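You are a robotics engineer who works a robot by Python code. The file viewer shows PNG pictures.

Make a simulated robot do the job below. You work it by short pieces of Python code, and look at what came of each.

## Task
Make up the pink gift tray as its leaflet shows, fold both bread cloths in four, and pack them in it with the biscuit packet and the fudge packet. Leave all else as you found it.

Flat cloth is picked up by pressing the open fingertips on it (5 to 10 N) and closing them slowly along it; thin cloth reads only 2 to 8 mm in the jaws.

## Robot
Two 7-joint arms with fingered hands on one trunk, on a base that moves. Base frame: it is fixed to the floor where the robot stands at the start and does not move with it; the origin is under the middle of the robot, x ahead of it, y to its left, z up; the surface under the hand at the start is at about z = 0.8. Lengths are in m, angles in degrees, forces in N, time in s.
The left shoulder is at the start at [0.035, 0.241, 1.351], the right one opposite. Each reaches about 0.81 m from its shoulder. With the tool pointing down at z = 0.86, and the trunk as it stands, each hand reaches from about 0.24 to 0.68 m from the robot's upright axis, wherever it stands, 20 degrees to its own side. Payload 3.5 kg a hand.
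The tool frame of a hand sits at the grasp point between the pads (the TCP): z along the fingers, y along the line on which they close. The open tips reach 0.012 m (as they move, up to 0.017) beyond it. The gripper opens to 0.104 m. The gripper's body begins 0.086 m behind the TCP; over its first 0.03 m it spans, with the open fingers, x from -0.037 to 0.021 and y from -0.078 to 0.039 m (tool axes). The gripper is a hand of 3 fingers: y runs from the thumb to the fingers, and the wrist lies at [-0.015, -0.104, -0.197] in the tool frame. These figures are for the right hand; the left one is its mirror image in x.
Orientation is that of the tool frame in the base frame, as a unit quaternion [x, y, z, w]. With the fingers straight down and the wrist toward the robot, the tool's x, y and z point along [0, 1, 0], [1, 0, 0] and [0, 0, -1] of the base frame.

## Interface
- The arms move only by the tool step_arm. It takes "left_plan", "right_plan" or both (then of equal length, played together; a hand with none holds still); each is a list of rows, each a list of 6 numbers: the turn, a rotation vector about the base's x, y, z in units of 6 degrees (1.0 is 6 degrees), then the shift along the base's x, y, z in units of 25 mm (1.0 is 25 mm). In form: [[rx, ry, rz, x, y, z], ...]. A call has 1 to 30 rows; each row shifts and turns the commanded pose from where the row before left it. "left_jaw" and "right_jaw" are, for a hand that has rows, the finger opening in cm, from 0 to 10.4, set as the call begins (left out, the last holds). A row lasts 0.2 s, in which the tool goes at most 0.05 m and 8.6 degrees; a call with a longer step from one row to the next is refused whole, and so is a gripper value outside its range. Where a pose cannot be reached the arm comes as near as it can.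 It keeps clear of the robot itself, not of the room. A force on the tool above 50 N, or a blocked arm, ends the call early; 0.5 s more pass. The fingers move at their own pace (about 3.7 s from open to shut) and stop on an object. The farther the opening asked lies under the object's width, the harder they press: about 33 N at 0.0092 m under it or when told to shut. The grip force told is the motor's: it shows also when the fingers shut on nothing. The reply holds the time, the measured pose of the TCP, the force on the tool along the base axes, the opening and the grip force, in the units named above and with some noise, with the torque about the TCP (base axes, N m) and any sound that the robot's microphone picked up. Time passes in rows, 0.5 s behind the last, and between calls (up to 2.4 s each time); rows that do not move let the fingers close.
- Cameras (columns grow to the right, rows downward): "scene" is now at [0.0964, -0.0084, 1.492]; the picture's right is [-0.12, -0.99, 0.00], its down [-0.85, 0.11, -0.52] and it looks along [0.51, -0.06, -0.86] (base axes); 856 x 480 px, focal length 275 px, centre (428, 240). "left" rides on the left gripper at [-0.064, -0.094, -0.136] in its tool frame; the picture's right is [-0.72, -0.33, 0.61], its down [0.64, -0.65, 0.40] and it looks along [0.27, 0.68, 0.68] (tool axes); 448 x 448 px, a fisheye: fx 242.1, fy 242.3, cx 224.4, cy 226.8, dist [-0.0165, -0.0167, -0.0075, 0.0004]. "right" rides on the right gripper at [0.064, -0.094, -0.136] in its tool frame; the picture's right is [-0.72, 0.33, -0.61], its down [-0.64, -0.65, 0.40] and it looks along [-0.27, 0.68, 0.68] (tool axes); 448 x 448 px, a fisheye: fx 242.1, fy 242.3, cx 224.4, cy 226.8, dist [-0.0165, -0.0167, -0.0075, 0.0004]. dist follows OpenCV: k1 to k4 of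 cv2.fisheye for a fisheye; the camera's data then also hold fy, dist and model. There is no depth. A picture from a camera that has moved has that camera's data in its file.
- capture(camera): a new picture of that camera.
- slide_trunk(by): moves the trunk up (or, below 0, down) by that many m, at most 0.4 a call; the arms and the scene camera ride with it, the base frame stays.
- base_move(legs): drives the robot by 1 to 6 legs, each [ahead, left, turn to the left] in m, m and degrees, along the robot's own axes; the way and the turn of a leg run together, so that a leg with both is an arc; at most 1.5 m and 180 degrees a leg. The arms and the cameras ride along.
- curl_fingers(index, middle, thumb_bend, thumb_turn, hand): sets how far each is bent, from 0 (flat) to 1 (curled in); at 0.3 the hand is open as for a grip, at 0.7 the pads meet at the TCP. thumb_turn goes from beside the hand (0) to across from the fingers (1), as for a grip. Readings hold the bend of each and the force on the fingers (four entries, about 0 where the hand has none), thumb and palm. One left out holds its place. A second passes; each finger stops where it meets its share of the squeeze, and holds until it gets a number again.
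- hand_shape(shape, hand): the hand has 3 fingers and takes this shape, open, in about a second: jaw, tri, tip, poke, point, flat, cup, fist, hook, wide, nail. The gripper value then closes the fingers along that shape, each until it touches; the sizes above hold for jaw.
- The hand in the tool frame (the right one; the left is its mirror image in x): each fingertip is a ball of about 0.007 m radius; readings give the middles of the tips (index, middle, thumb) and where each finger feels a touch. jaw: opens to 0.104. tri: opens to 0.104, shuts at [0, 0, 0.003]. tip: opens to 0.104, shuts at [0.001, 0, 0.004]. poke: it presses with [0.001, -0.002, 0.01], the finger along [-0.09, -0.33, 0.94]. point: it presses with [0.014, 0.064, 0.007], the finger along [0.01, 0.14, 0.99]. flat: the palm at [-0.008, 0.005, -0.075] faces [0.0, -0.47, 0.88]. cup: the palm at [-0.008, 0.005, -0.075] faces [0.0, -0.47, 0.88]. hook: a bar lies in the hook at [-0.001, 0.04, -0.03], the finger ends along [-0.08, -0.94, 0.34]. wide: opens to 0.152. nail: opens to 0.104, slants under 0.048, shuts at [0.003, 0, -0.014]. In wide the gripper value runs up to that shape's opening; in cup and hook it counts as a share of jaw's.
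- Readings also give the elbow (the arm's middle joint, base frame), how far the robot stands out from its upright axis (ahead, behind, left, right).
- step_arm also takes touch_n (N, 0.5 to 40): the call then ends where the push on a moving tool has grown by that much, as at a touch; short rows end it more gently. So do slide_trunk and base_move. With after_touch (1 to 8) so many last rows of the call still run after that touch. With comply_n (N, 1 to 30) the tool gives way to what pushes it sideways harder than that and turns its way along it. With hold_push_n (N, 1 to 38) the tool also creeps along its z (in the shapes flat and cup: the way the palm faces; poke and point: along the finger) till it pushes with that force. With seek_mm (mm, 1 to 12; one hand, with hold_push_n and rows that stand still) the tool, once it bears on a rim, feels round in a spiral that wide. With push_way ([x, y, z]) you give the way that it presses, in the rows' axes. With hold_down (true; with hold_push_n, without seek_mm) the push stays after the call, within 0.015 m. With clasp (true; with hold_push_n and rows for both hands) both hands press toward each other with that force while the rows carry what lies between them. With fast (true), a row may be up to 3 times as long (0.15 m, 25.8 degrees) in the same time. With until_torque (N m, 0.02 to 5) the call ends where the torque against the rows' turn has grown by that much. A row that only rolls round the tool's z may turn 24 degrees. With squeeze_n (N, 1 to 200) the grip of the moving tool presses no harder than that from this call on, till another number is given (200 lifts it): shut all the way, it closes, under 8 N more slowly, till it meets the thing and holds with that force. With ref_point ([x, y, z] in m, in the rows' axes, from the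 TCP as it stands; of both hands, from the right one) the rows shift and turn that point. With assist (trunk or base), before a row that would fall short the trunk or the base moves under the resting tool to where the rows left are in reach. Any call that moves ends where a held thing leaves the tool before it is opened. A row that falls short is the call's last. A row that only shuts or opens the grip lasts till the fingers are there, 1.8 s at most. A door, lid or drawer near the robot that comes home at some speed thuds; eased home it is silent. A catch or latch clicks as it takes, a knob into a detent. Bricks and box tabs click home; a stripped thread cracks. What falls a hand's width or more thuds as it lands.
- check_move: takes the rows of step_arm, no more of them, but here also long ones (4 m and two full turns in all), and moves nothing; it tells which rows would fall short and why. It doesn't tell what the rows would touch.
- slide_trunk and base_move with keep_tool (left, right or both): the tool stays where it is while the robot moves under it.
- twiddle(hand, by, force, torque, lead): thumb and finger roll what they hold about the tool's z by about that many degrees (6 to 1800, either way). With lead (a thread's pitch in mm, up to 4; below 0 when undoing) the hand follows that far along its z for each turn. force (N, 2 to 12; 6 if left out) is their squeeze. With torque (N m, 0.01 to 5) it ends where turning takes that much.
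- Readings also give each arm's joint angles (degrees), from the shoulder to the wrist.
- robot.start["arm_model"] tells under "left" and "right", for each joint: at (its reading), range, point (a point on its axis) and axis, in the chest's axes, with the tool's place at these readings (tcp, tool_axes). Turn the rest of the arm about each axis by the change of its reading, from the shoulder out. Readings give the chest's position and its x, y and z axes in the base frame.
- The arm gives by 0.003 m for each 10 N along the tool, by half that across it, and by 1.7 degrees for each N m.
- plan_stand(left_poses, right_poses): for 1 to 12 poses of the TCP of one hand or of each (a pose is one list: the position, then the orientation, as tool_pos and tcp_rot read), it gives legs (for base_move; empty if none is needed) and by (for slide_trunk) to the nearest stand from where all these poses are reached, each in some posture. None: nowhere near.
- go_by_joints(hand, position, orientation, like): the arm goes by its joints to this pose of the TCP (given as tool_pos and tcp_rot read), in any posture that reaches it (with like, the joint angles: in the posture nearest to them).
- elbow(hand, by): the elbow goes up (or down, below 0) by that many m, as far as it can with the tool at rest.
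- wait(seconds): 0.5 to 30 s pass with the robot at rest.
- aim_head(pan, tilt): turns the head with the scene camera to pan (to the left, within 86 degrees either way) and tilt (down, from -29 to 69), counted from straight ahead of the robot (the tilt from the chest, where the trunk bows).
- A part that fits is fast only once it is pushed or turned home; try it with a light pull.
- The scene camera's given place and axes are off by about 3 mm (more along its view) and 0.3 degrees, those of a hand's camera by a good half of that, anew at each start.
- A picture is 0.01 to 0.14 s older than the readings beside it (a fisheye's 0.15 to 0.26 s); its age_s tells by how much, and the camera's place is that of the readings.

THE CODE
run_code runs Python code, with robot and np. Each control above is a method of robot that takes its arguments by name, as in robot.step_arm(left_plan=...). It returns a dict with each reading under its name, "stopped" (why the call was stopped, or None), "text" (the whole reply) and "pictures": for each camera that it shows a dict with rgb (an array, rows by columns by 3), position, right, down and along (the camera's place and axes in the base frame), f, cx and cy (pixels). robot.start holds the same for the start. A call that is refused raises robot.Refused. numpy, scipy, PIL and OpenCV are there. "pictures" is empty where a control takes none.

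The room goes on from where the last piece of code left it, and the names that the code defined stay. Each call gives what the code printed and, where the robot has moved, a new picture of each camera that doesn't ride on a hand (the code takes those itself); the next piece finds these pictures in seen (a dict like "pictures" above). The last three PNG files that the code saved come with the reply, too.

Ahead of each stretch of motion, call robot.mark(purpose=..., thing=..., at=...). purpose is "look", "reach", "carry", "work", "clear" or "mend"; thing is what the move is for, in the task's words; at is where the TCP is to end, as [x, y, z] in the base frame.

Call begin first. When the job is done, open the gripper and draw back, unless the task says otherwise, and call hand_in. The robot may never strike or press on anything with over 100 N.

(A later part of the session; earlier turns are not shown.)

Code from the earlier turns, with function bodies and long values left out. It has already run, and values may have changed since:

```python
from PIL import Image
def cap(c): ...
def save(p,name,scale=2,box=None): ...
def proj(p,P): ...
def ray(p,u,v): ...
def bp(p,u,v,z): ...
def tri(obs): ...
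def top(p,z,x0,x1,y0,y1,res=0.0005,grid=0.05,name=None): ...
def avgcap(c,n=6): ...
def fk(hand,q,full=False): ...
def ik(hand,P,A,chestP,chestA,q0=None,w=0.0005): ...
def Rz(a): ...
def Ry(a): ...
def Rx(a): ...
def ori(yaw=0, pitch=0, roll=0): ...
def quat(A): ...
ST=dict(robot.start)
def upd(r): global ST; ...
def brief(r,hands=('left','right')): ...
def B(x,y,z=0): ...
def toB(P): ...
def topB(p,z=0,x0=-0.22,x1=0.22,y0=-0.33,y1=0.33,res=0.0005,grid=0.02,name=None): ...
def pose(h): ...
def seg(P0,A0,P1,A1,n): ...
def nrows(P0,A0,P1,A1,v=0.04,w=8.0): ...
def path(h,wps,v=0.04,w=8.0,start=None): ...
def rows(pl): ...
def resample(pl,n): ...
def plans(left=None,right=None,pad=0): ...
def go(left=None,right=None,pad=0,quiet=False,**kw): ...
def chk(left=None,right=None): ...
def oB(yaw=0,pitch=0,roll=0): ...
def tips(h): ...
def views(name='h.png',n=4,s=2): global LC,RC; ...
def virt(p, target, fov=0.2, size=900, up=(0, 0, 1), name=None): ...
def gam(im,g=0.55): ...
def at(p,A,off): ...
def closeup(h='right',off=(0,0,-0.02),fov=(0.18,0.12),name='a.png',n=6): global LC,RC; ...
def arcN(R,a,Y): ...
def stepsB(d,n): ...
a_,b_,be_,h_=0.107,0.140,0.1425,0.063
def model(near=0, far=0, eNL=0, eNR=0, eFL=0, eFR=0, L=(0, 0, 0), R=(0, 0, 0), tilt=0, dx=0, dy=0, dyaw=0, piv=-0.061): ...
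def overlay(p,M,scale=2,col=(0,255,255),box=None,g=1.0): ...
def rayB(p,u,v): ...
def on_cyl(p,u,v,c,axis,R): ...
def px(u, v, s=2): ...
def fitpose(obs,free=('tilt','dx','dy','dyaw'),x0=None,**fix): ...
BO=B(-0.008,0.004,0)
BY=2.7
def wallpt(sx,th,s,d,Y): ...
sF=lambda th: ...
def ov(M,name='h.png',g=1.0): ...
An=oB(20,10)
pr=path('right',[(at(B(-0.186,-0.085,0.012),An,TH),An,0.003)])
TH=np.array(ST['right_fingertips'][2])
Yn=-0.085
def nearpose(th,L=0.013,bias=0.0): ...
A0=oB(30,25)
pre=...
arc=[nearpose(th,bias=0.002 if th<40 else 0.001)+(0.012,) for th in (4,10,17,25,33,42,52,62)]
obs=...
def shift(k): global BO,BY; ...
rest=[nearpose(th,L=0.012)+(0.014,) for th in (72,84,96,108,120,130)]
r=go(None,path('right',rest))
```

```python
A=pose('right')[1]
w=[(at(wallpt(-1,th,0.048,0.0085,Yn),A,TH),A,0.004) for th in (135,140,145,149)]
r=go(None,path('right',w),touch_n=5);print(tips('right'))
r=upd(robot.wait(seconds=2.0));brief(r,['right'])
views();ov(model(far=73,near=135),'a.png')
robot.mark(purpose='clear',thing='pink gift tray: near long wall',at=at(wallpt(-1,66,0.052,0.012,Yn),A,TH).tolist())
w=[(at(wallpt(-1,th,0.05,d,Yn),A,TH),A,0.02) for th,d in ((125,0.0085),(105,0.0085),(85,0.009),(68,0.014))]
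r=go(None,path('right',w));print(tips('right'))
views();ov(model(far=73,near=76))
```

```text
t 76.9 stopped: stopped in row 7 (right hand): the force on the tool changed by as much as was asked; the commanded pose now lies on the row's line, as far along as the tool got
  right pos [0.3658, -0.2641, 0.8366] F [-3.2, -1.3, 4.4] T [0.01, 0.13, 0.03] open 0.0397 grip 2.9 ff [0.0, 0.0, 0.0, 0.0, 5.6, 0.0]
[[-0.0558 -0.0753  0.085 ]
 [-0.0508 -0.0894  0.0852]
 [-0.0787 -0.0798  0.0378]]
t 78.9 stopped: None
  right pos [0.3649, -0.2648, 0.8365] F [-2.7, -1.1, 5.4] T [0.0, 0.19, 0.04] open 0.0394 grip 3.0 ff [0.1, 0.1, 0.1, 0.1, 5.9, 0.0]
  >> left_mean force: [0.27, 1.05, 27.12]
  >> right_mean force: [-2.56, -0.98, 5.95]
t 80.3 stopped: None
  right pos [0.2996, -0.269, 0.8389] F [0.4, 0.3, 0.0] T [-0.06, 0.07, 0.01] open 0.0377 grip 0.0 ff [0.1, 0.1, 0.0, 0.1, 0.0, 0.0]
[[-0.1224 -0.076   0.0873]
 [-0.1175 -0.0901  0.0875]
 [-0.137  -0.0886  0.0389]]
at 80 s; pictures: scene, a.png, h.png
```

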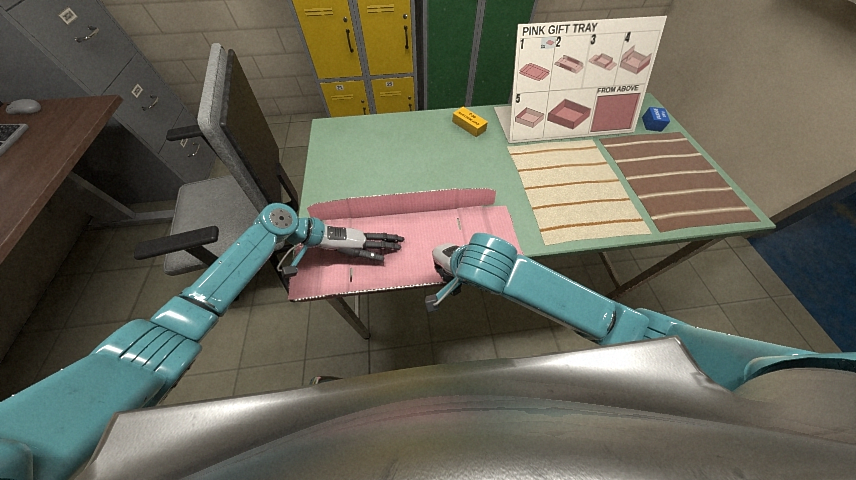

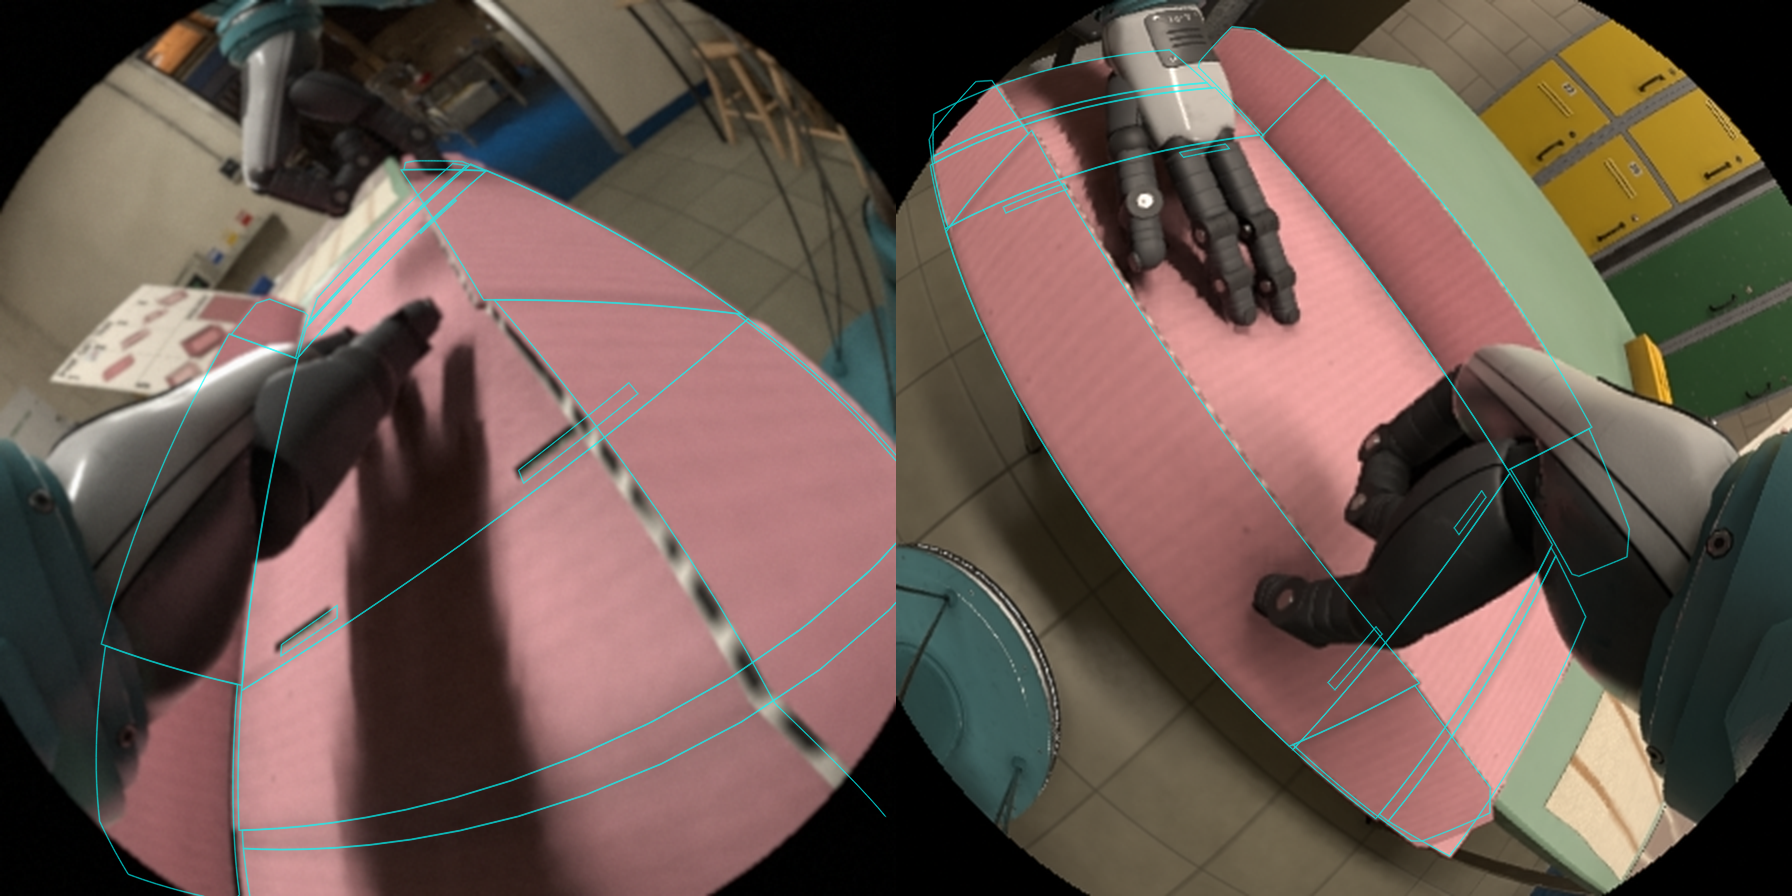

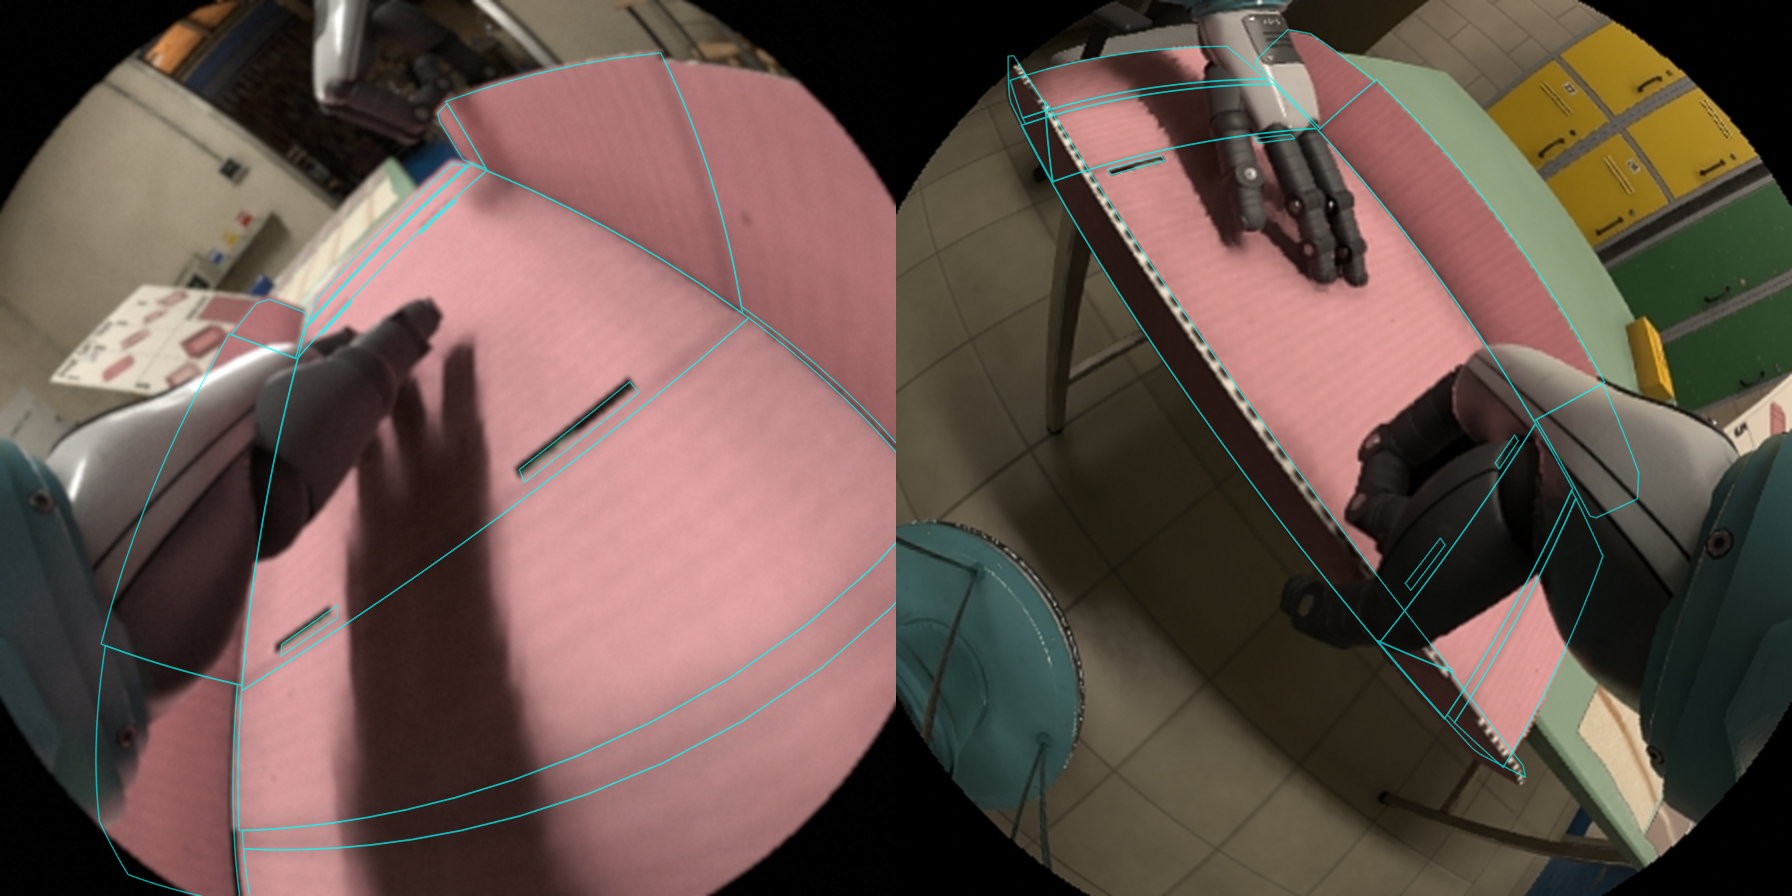

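```python
TH=np.array(ST['right_fingertips'][2]);print(TH)
def earpt(sx,sy,th,e,q=0.07,p=0.04,d=0.0085):
    t=np.radians(th);u=np.array([sx*np.cos(t),0,np.sin(t)]);n=np.array([-sx*np.sin(t),0,np.cos(t)]);Y=np.array([0,1.,0])
    e=np.radians(e);w=sy*Y*np.cos(e)+n*np.sin(e);m=sy*Y*np.sin(e)-n*np.cos(e)
    return B(*(np.array([sx*a_,sy*b_,0])+u*p+w*q+m*d))
def earpose(sx,sy,th,e,yaw,pit=3,off=None,**k):
    A=oB(yaw,pit);return at(earpt(sx,sy,th,e,**k),A,TH if off is None else off),A
es=(0,15,30,45,60,75,90,105,120,133,145)
w=[earpose(-1,-1,77,0,20,0,q=0.02,d=0.02)+(0.035,),earpose(-1,-1,77,0,25,q=0.068,d=0.014)+(0.035,)]+[earpose(-1,-1,79-4*e/145,e,25+80*e/145,q=0.07)+(0.025,) for e in es[1:]]
pr=path('right',w,w=8.5)
r=robot.check_move(**plans(None,pr));print(r['text'].split('\n')[0],len(pr))
if 'every row' in r['text']:
    robot.mark(purpose='work',thing='pink gift tray: fold the near right ear in',at=w[-1][0].tolist())
    r=go(None,pr,pad=1);print(tips('right'))
    views();ov(model(far=73,near=75,eNR=135))
```

```text
[-0.0031 -0.0213  0.0023]
every row is in reach 15
t 83.8 stopped: None
  right pos [0.3355, -0.2547, 0.8559] F [0.4, -0.4, -0.4] T [0.09, -0.02, -0.02] open 0.0386 grip 0.4 ff [0.0, 0.0, 0.1, 0.0, 0.6, 0.0]
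[[-0.0817 -0.0838  0.1021]
 [-0.0676 -0.079   0.1026]
 [-0.0828 -0.0939  0.0507]]
at 84 s; pictures: scene, h.png
```

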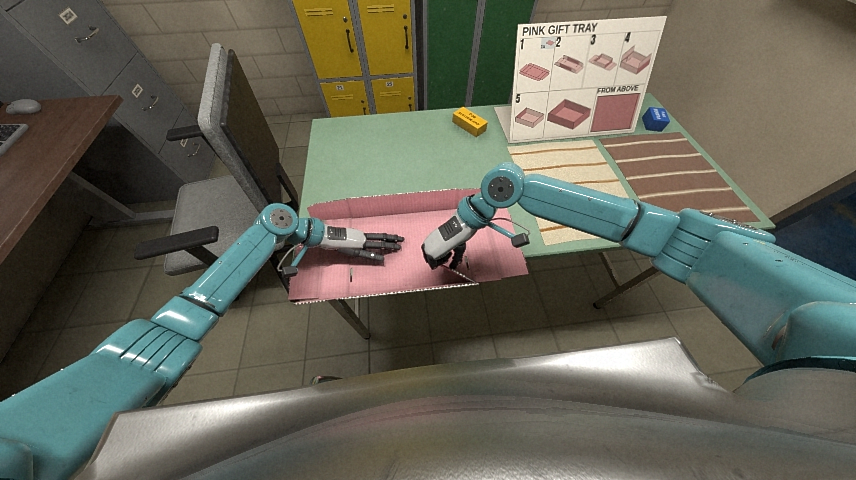

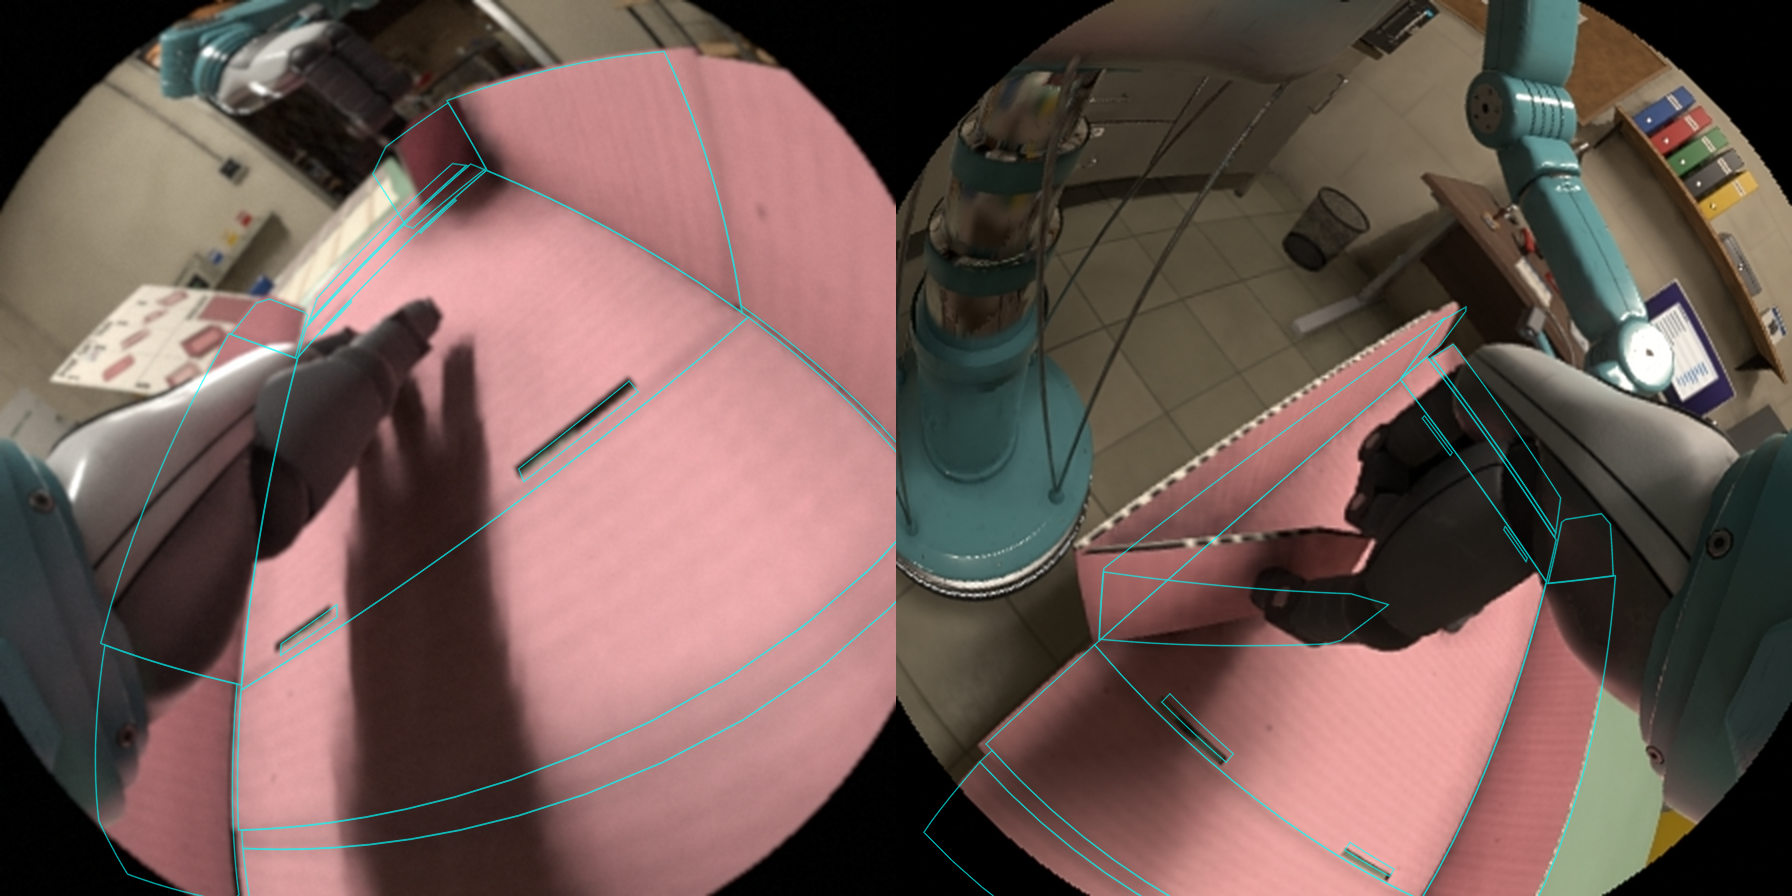

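```python
w=[earpose(-1,-1,73,e,105,q=0.07)+(0.01,) for e in (152,160)]
r=go(None,path('right',w),pad=1)
views();ov(model(far=73,near=68,eNR=155),'a.png')
robot.mark(purpose='reach',thing='pink gift tray: far right ear',at=earpose(1,-1,73,0,75,q=0.07,d=0.016)[0].tolist())
w=[earpose(-1,-1,75,135,100,q=0.075,p=0.043)+(0.03,),earpose(-1,-1,75,105,92,q=0.088,p=0.05)+(0.03,),earpose(-1,-1,75,80,85,q=0.112,p=0.058)+(0.03,),
   (at(B(0.08,-0.205,0.085),oB(78,3),TH),oB(78,3)),(at(B(0.138,-0.21,0.075),oB(72,3),TH),oB(72,3)),earpose(1,-1,73,0,70,q=0.07,p=0.043,d=0.02)+(0.03,)]
pr=path('right',w)
r=robot.check_move(**plans(None,pr));print(r['text'].split('\n')[0],len(pr))
if 'every row' in r['text']:
    r=go(None,pr);print(tips('right'))
    views();ov(model(far=73,near=75,eNR=88))
```

```text
t 85.1 stopped: None
  right pos [0.3186, -0.2452, 0.8522] F [0.9, -0.1, -0.3] T [0.08, 0.06, 0.02] open 0.0389 grip 0.4 ff [0.0, 0.0, 0.0, 0.0, 0.5, 0.1]
every row is in reach 14
t 88.4 stopped: None
  right pos [0.5657, -0.3626, 0.8406] F [-0.7, -0.2, 0.3] T [0.0, -0.09, -0.06] open 0.0383 grip 0.0 ff [0.0, 0.0, 0.1, 0.0, 0.1, 0.0]
[[ 0.1333 -0.2016  0.0867]
 [ 0.1476 -0.2057  0.0872]
 [ 0.1377 -0.2133  0.0359]]
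at 88 s; pictures: scene, a.png, h.png
```

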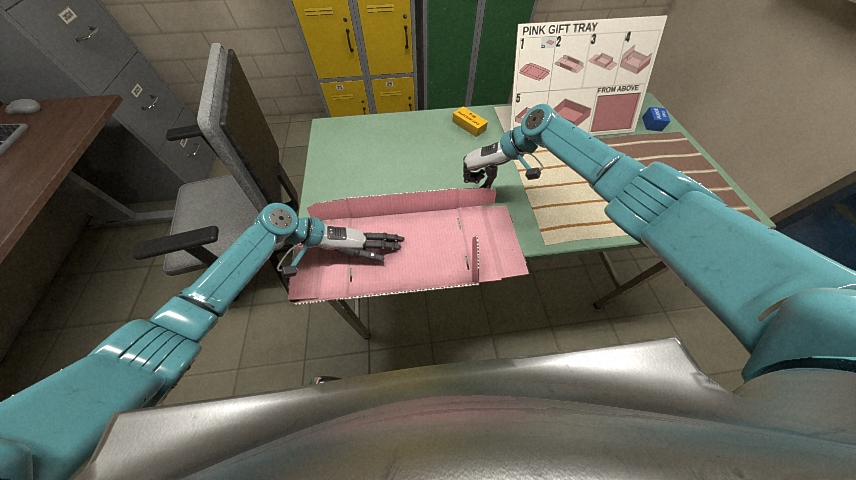

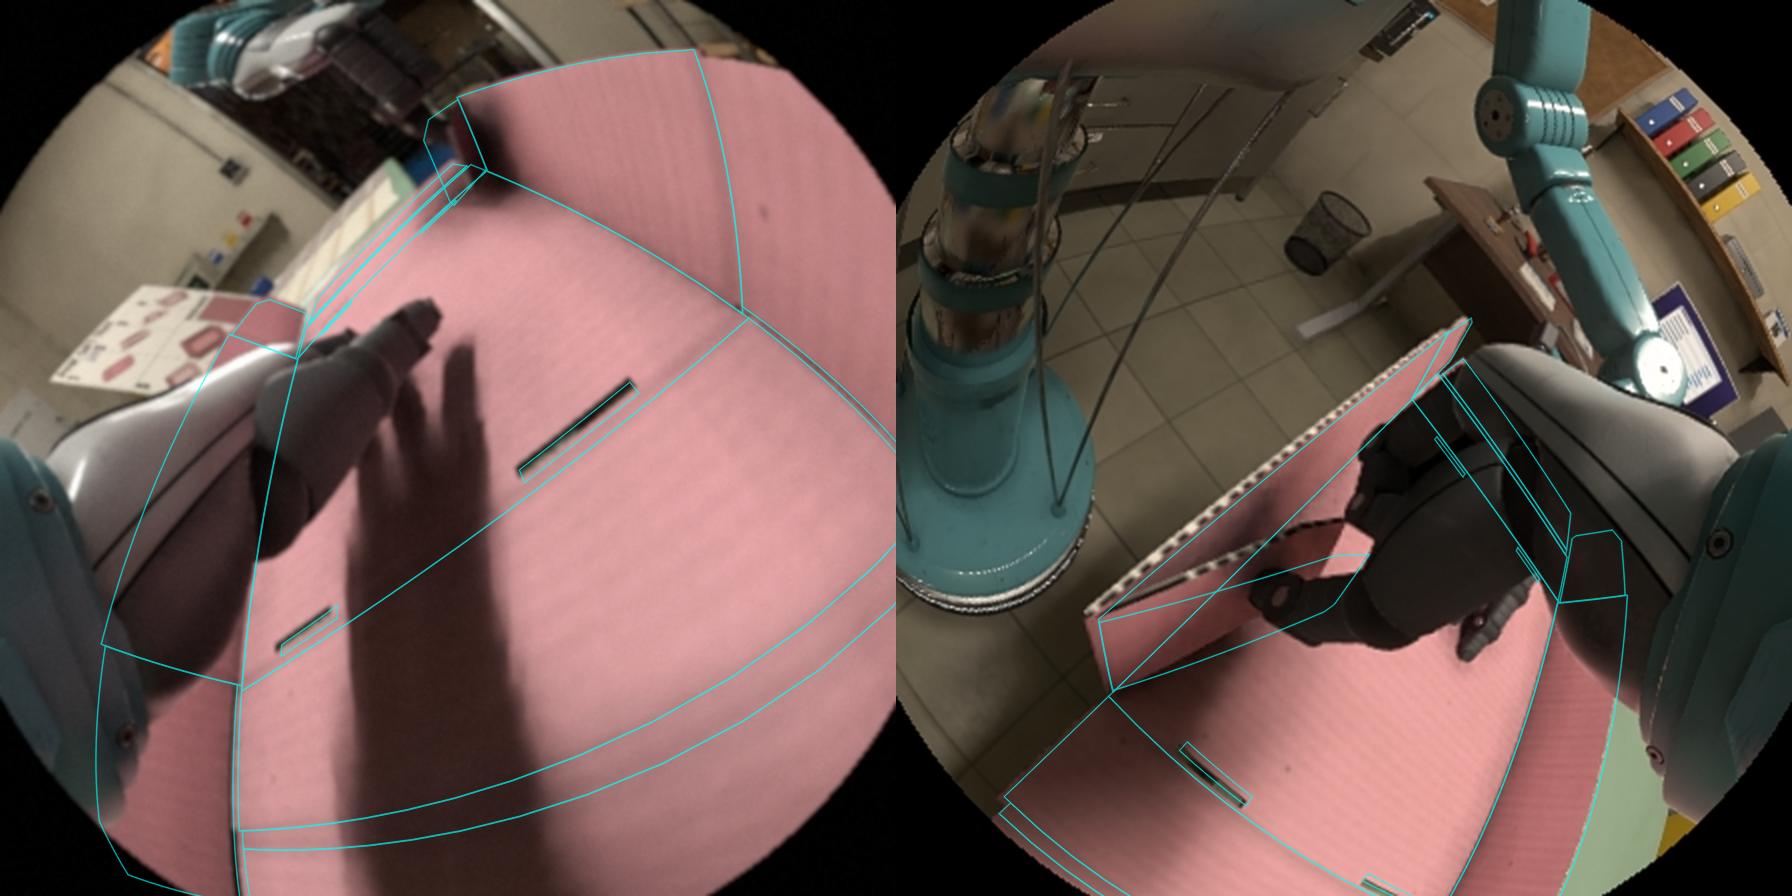

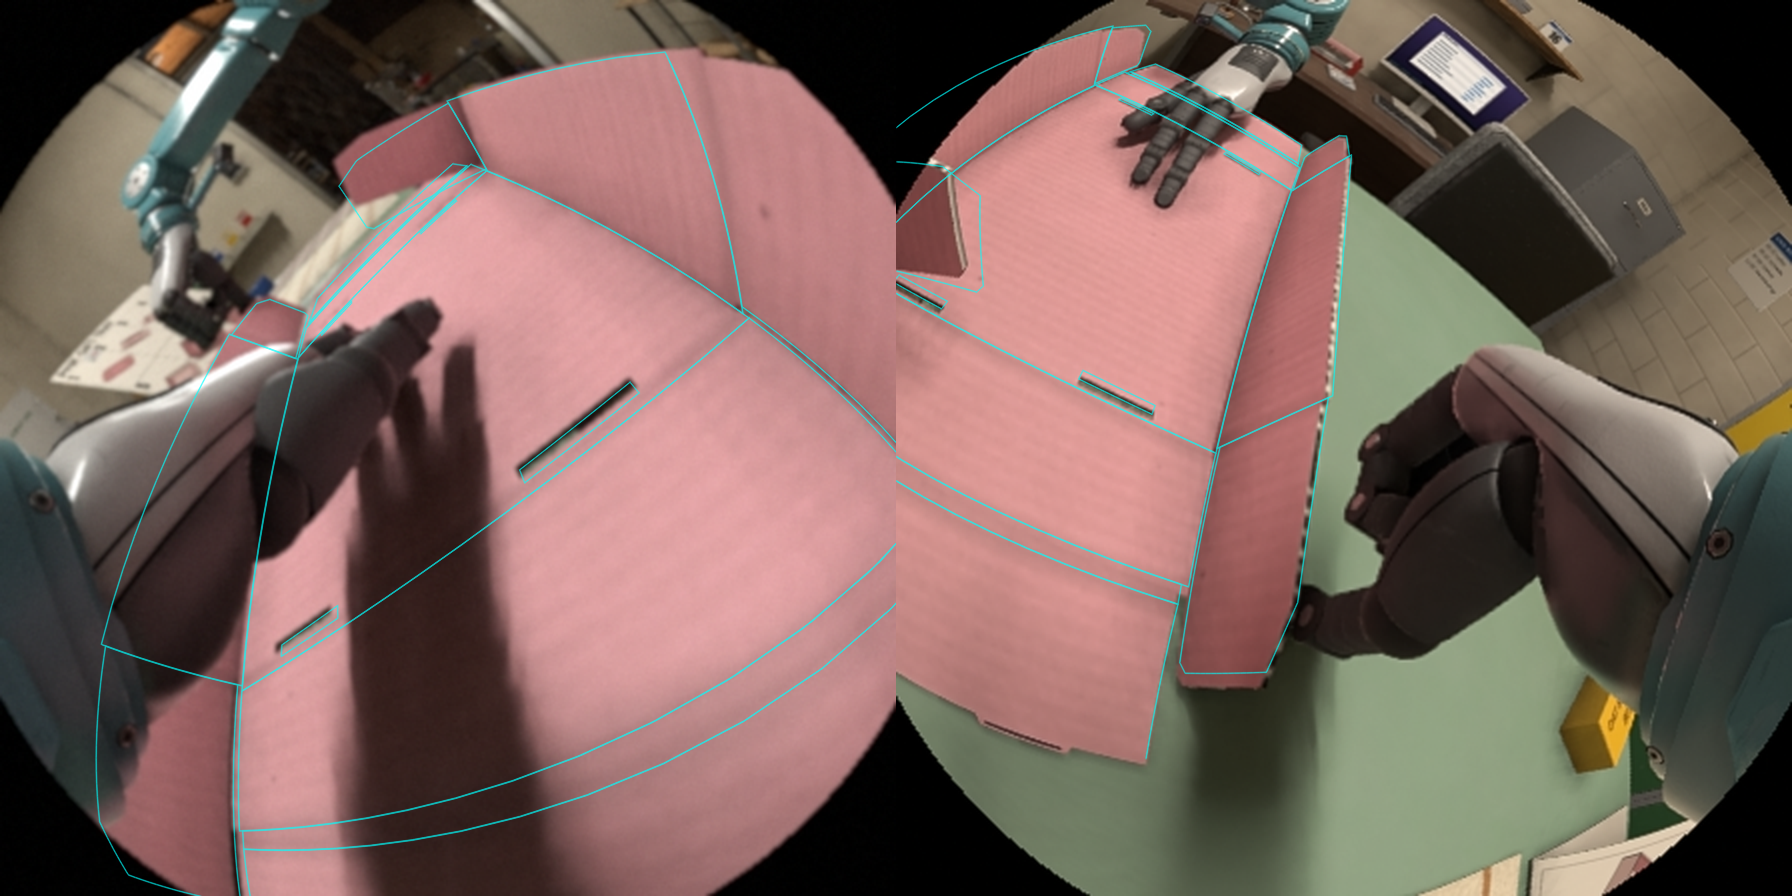

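```python
es=(15,30,45,60,75,90,105,120,133,145,155)
w=[earpose(1,-1,73,0,70,q=0.07,p=0.04,d=0.009)+(0.025,)]+[earpose(1,-1,76+5*min(e,100)/100,e,70-25*e/155,q=0.07,p=0.04-0.004*min(e,100)/100)+(0.025,) for e in es]
pr=path('right',w)
r=robot.check_move(**plans(None,pr));print(r['text'].split('\n')[0],len(pr))
if 'every row' in r['text']:
    robot.mark(purpose='work',thing='pink gift tray: fold the far right ear in',at=w[-1][0].tolist())
    r=go(None,pr,pad=1);print(tips('right'))
    views();ov(model(far=75,near=68,eNR=90,eFR=155))
```

```text
every row is in reach 13
t 91.5 stopped: None
  right pos [0.5038, -0.2403, 0.8459] F [-0.7, -0.4, -0.3] T [0.07, -0.06, -0.02] open 0.0383 grip 0.2 ff [0.0, 0.0, 0.0, 0.0, 0.4, 0.1]
[[ 0.074  -0.0704  0.0921]
 [ 0.0852 -0.0803  0.0925]
 [ 0.0647 -0.0767  0.0411]]
at 92 s; pictures: scene, h.png
```

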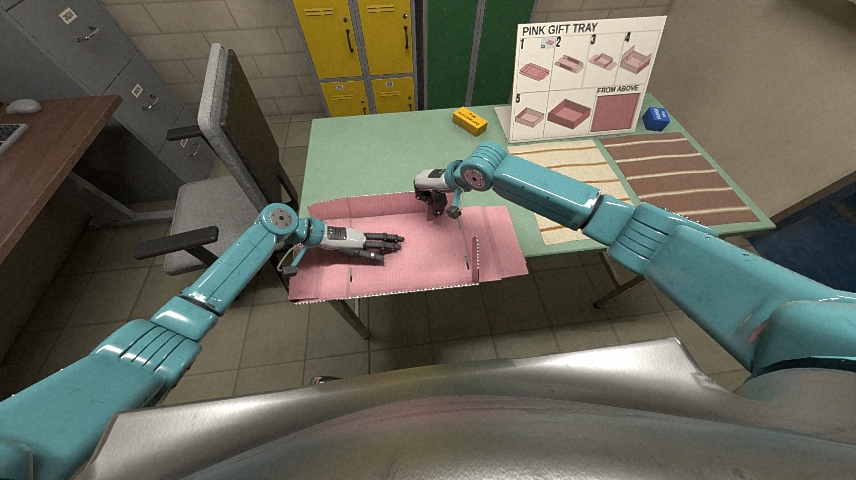

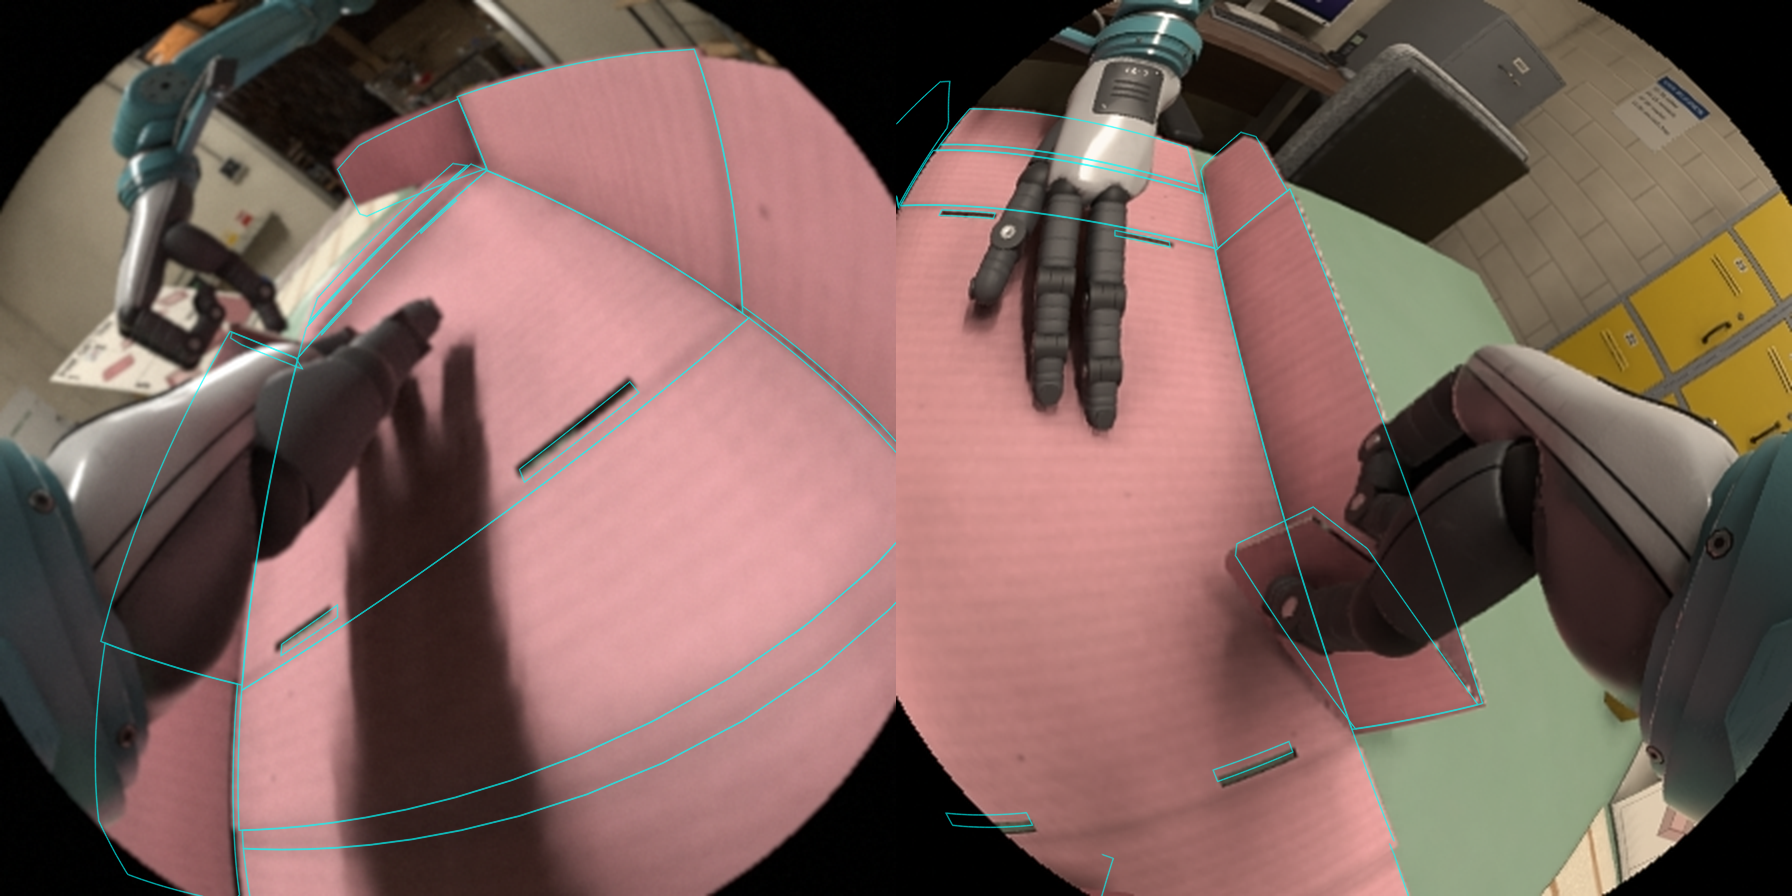

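```python
def uu(sy,a): a=np.radians(a);return np.array([0,sy*np.cos(a),np.sin(a)])
def mm(sy,a): a=np.radians(a);return np.array([0,sy*np.sin(a),-np.cos(a)])
def flap(sy,be,ga,s,d,X): return B(*(np.array([X,sy*be_,0])+0.0625*uu(sy,be)+0.008*uu(sy,be+ga/2)+s*uu(sy,be+ga)+d*mm(sy,be+ga)))
Xf=-0.085
A0=oB(78,25)
robot.mark(purpose='reach',thing='pink gift tray: right end wall',at=at(B(Xf,-0.282,-0.018),A0,TH).tolist())
w=[earpose(1,-1,78,130,50,q=0.077,p=0.04)+(0.03,),earpose(1,-1,76,103,55,q=0.09,p=0.045)+(0.03,),earpose(1,-1,75,78,60,q=0.113,p=0.048)+(0.03,),
   (at(B(-0.03,-0.24,0.055),oB(70,15),TH),oB(70,15)),(at(B(Xf,-0.288,0.018),A0,TH),A0,0.03),(at(B(Xf,-0.288,-0.010),A0,TH),A0,0.015),(at(B(Xf,-0.280,-0.019),A0,TH),A0,0.012)]
pr=path('right',w)
r=robot.check_move(**plans(None,pr));print(r['text'].split('\n')[0],len(pr))
if 'every row' in r['text']:
    r=go(None,pr);print(tips('right'))
    views();ov(model(far=73,near=66,eNR=90,eFR=86))
```

```text
every row is in reach 17
t 96.2 stopped: None
  right pos [0.343, -0.4481, 0.794] F [-0.7, -0.2, -0.4] T [0.09, -0.08, -0.08] open 0.0377 grip 0.1 ff [0.0, 0.0, 0.0, 0.1, 0.0, 0.0]
[[-0.0959 -0.2916  0.031 ]
 [-0.0812 -0.2939  0.0319]
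 [-0.0851 -0.2829 -0.0188]]
at 96 s; pictures: scene, h.png
```

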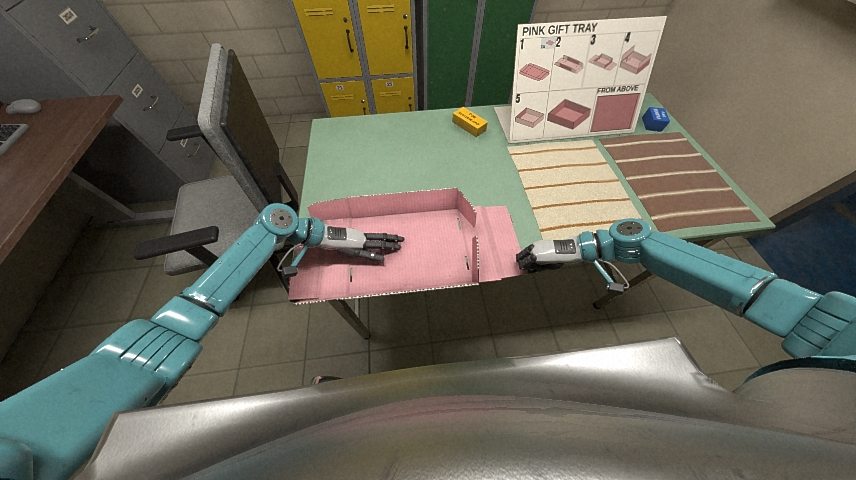

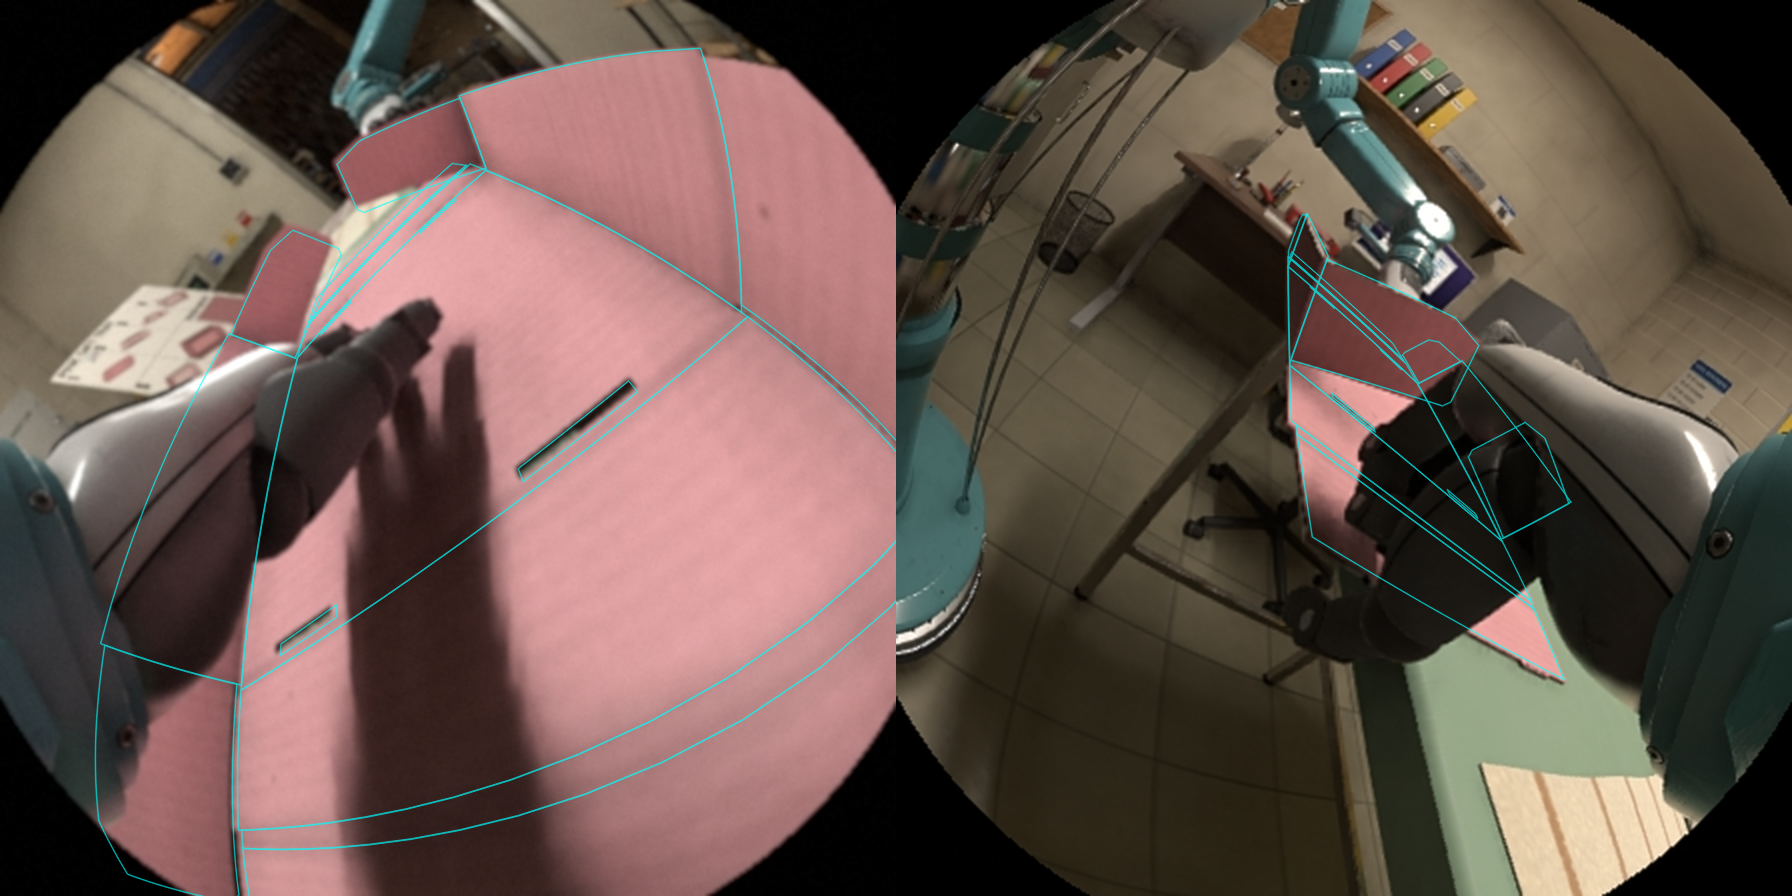

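```python
def flappose(sy,be,ga,A,X,L=0.013,slope=40,off=None):
    phi=np.radians(slope-be-ga)
    if phi>0: s=0.060-L*np.cos(phi)+0.007*np.sin(phi);d=L*np.sin(phi)+0.007*np.cos(phi)+0.0015
    else: s=0.060-L+0.002*phi;d=0.008
    return at(flap(sy,be,ga,s-0.001,d,X),A,TH if off is None else off),A
A0=oB(78,25)
w=[(flappose(-1,0,0,A0,Xf)[0]+np.array([0,0,-0.003]),A0,0.008)]+[flappose(-1,b,g,A0,Xf)+(v,) for b,g,v in((3,3,0.01),(7,6,0.012),(13,11,0.018),(21,17,0.022),(31,21,0.025),(42,23,0.025),(53,24,0.025),(64,24,0.025),(75,24,0.025),(85,24,0.025),(92,25,0.025))]
pr=path('right',w)
r=robot.check_move(**plans(None,pr));print(r['text'].split('\n')[0],len(pr))
if 'every row' in r['text']:
    robot.mark(purpose='work',thing='pink gift tray: fold the right end wall up',at=w[-1][0].tolist())
    r=go(None,pr,pad=2);print(tips('right'))
    views();ov(model(far=73,near=66,eNR=92,eFR=92,R=(90,12,12)))
```

```text
every row is in reach 18
t 100.5 stopped: None
  right pos [0.3351, -0.2954, 0.9253] F [0.4, -1.8, -0.2] T [0.07, -0.1, -0.06] open 0.0383 grip 1.3 ff [0.0, 0.0, 0.0, 0.0, 1.9, 0.0]
  >> left_mean force: [0.25, 1.65, 27.4]
  >> right_mean force: [-1.08, -1.76, -0.63]
[[-0.0949 -0.1387  0.1624]
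 [-0.0802 -0.1411  0.1631]
 [-0.096  -0.1326  0.1103]]
at 101 s; pictures: scene, h.png
```

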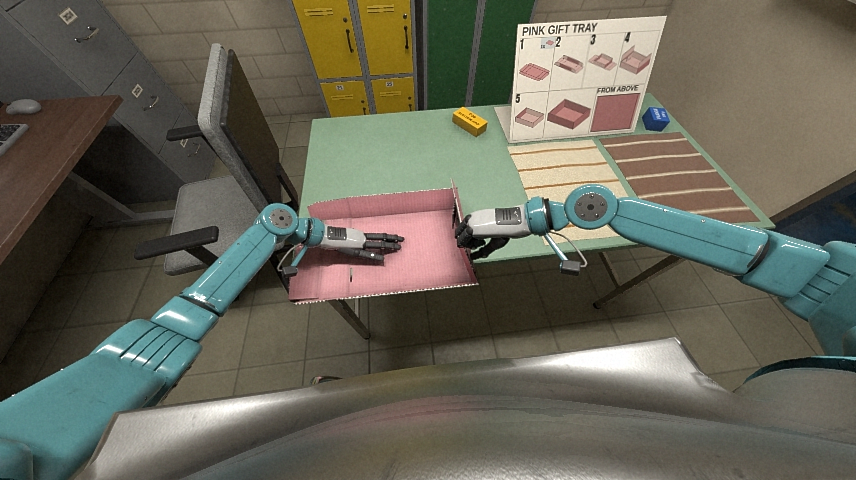

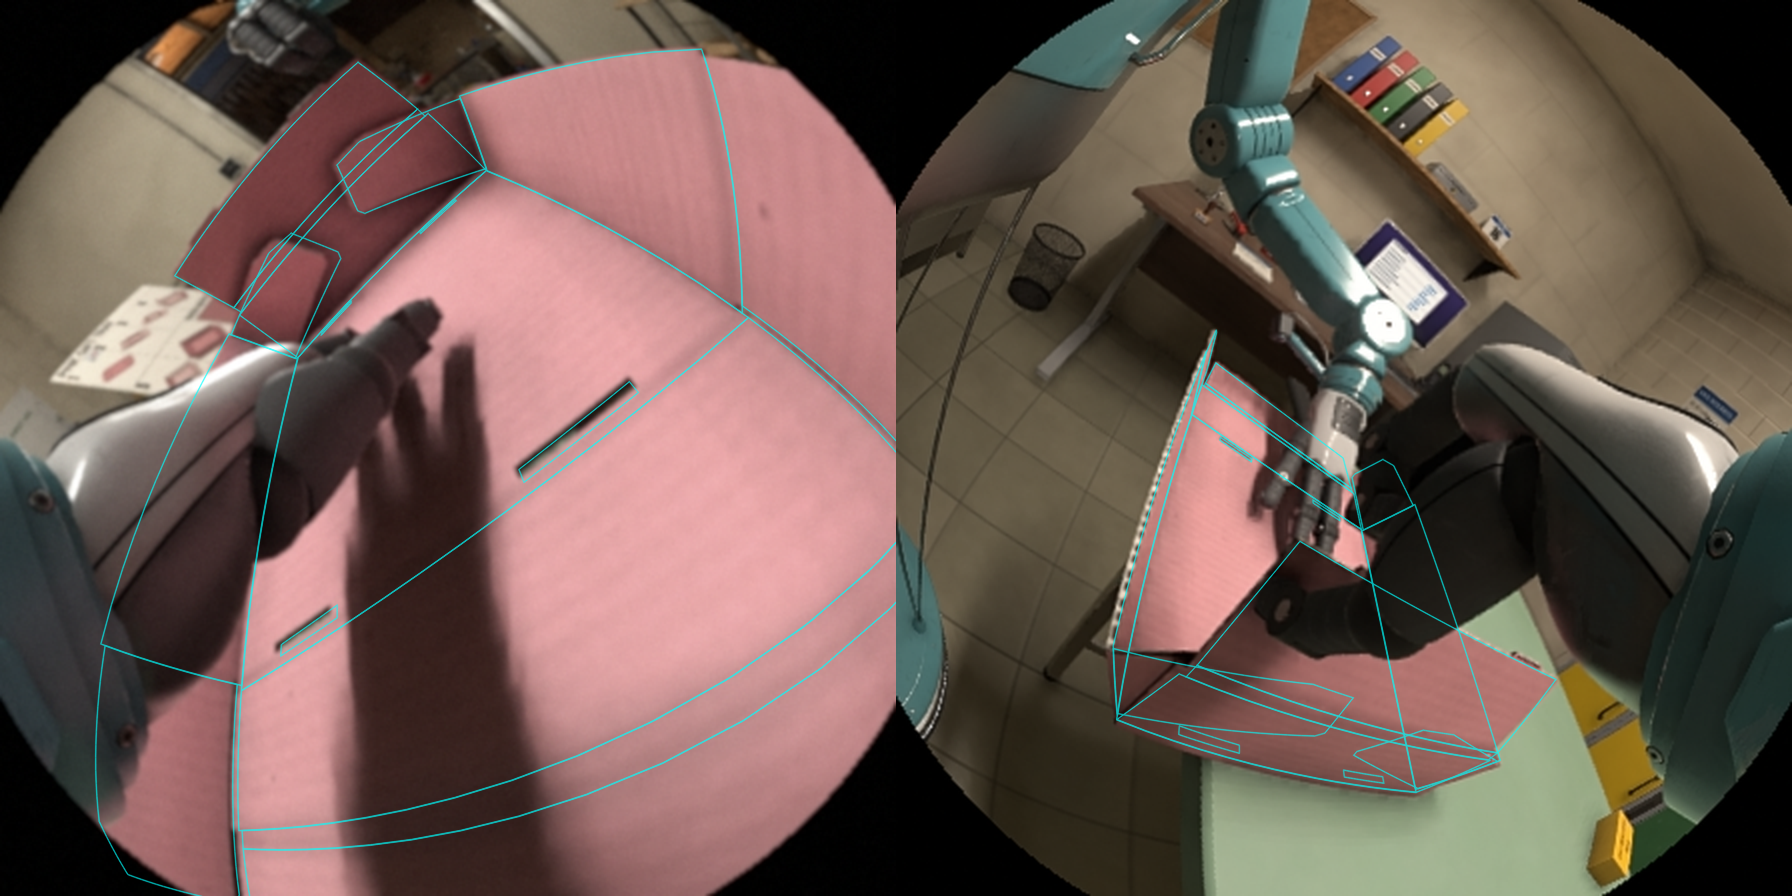

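```python
print(ST['right_fingertips'])
LC=avgcap('left',10);RC=avgcap('right',10)
def ovv(p,T,fov,M,size=900,g=0.6):
    q=virt(p,T,fov,size);return overlay(q,M,scale=1,g=g) if M else gam(q['rgb'],g)
M=model(far=73,near=66,eNR=96,eFR=96,R=(97,5,5))
M2={k:v for k,v in M.items() if k in('outR','spineR','inR','nearR','farR')}
Image.fromarray(np.hstack([ovv(LC,B(0,-0.14,0.06),0.3,M2),ovv(RC,B(-0.06,-0.14,0.06),0.2,M2)])).save('a.png')
Image.fromarray(np.hstack([ovv(LC,B(0,-0.14,0.06),0.3,None),ovv(RC,B(-0.06,-0.14,0.06),0.2,None)])).save('b.png')
```

```text
[[0.0051, -0.0127, -0.0484], [-0.0098, -0.0117, -0.0488], [0.0074, -0.0294, 0.0012]]
at 101 s; pictures: a.png, b.png
```

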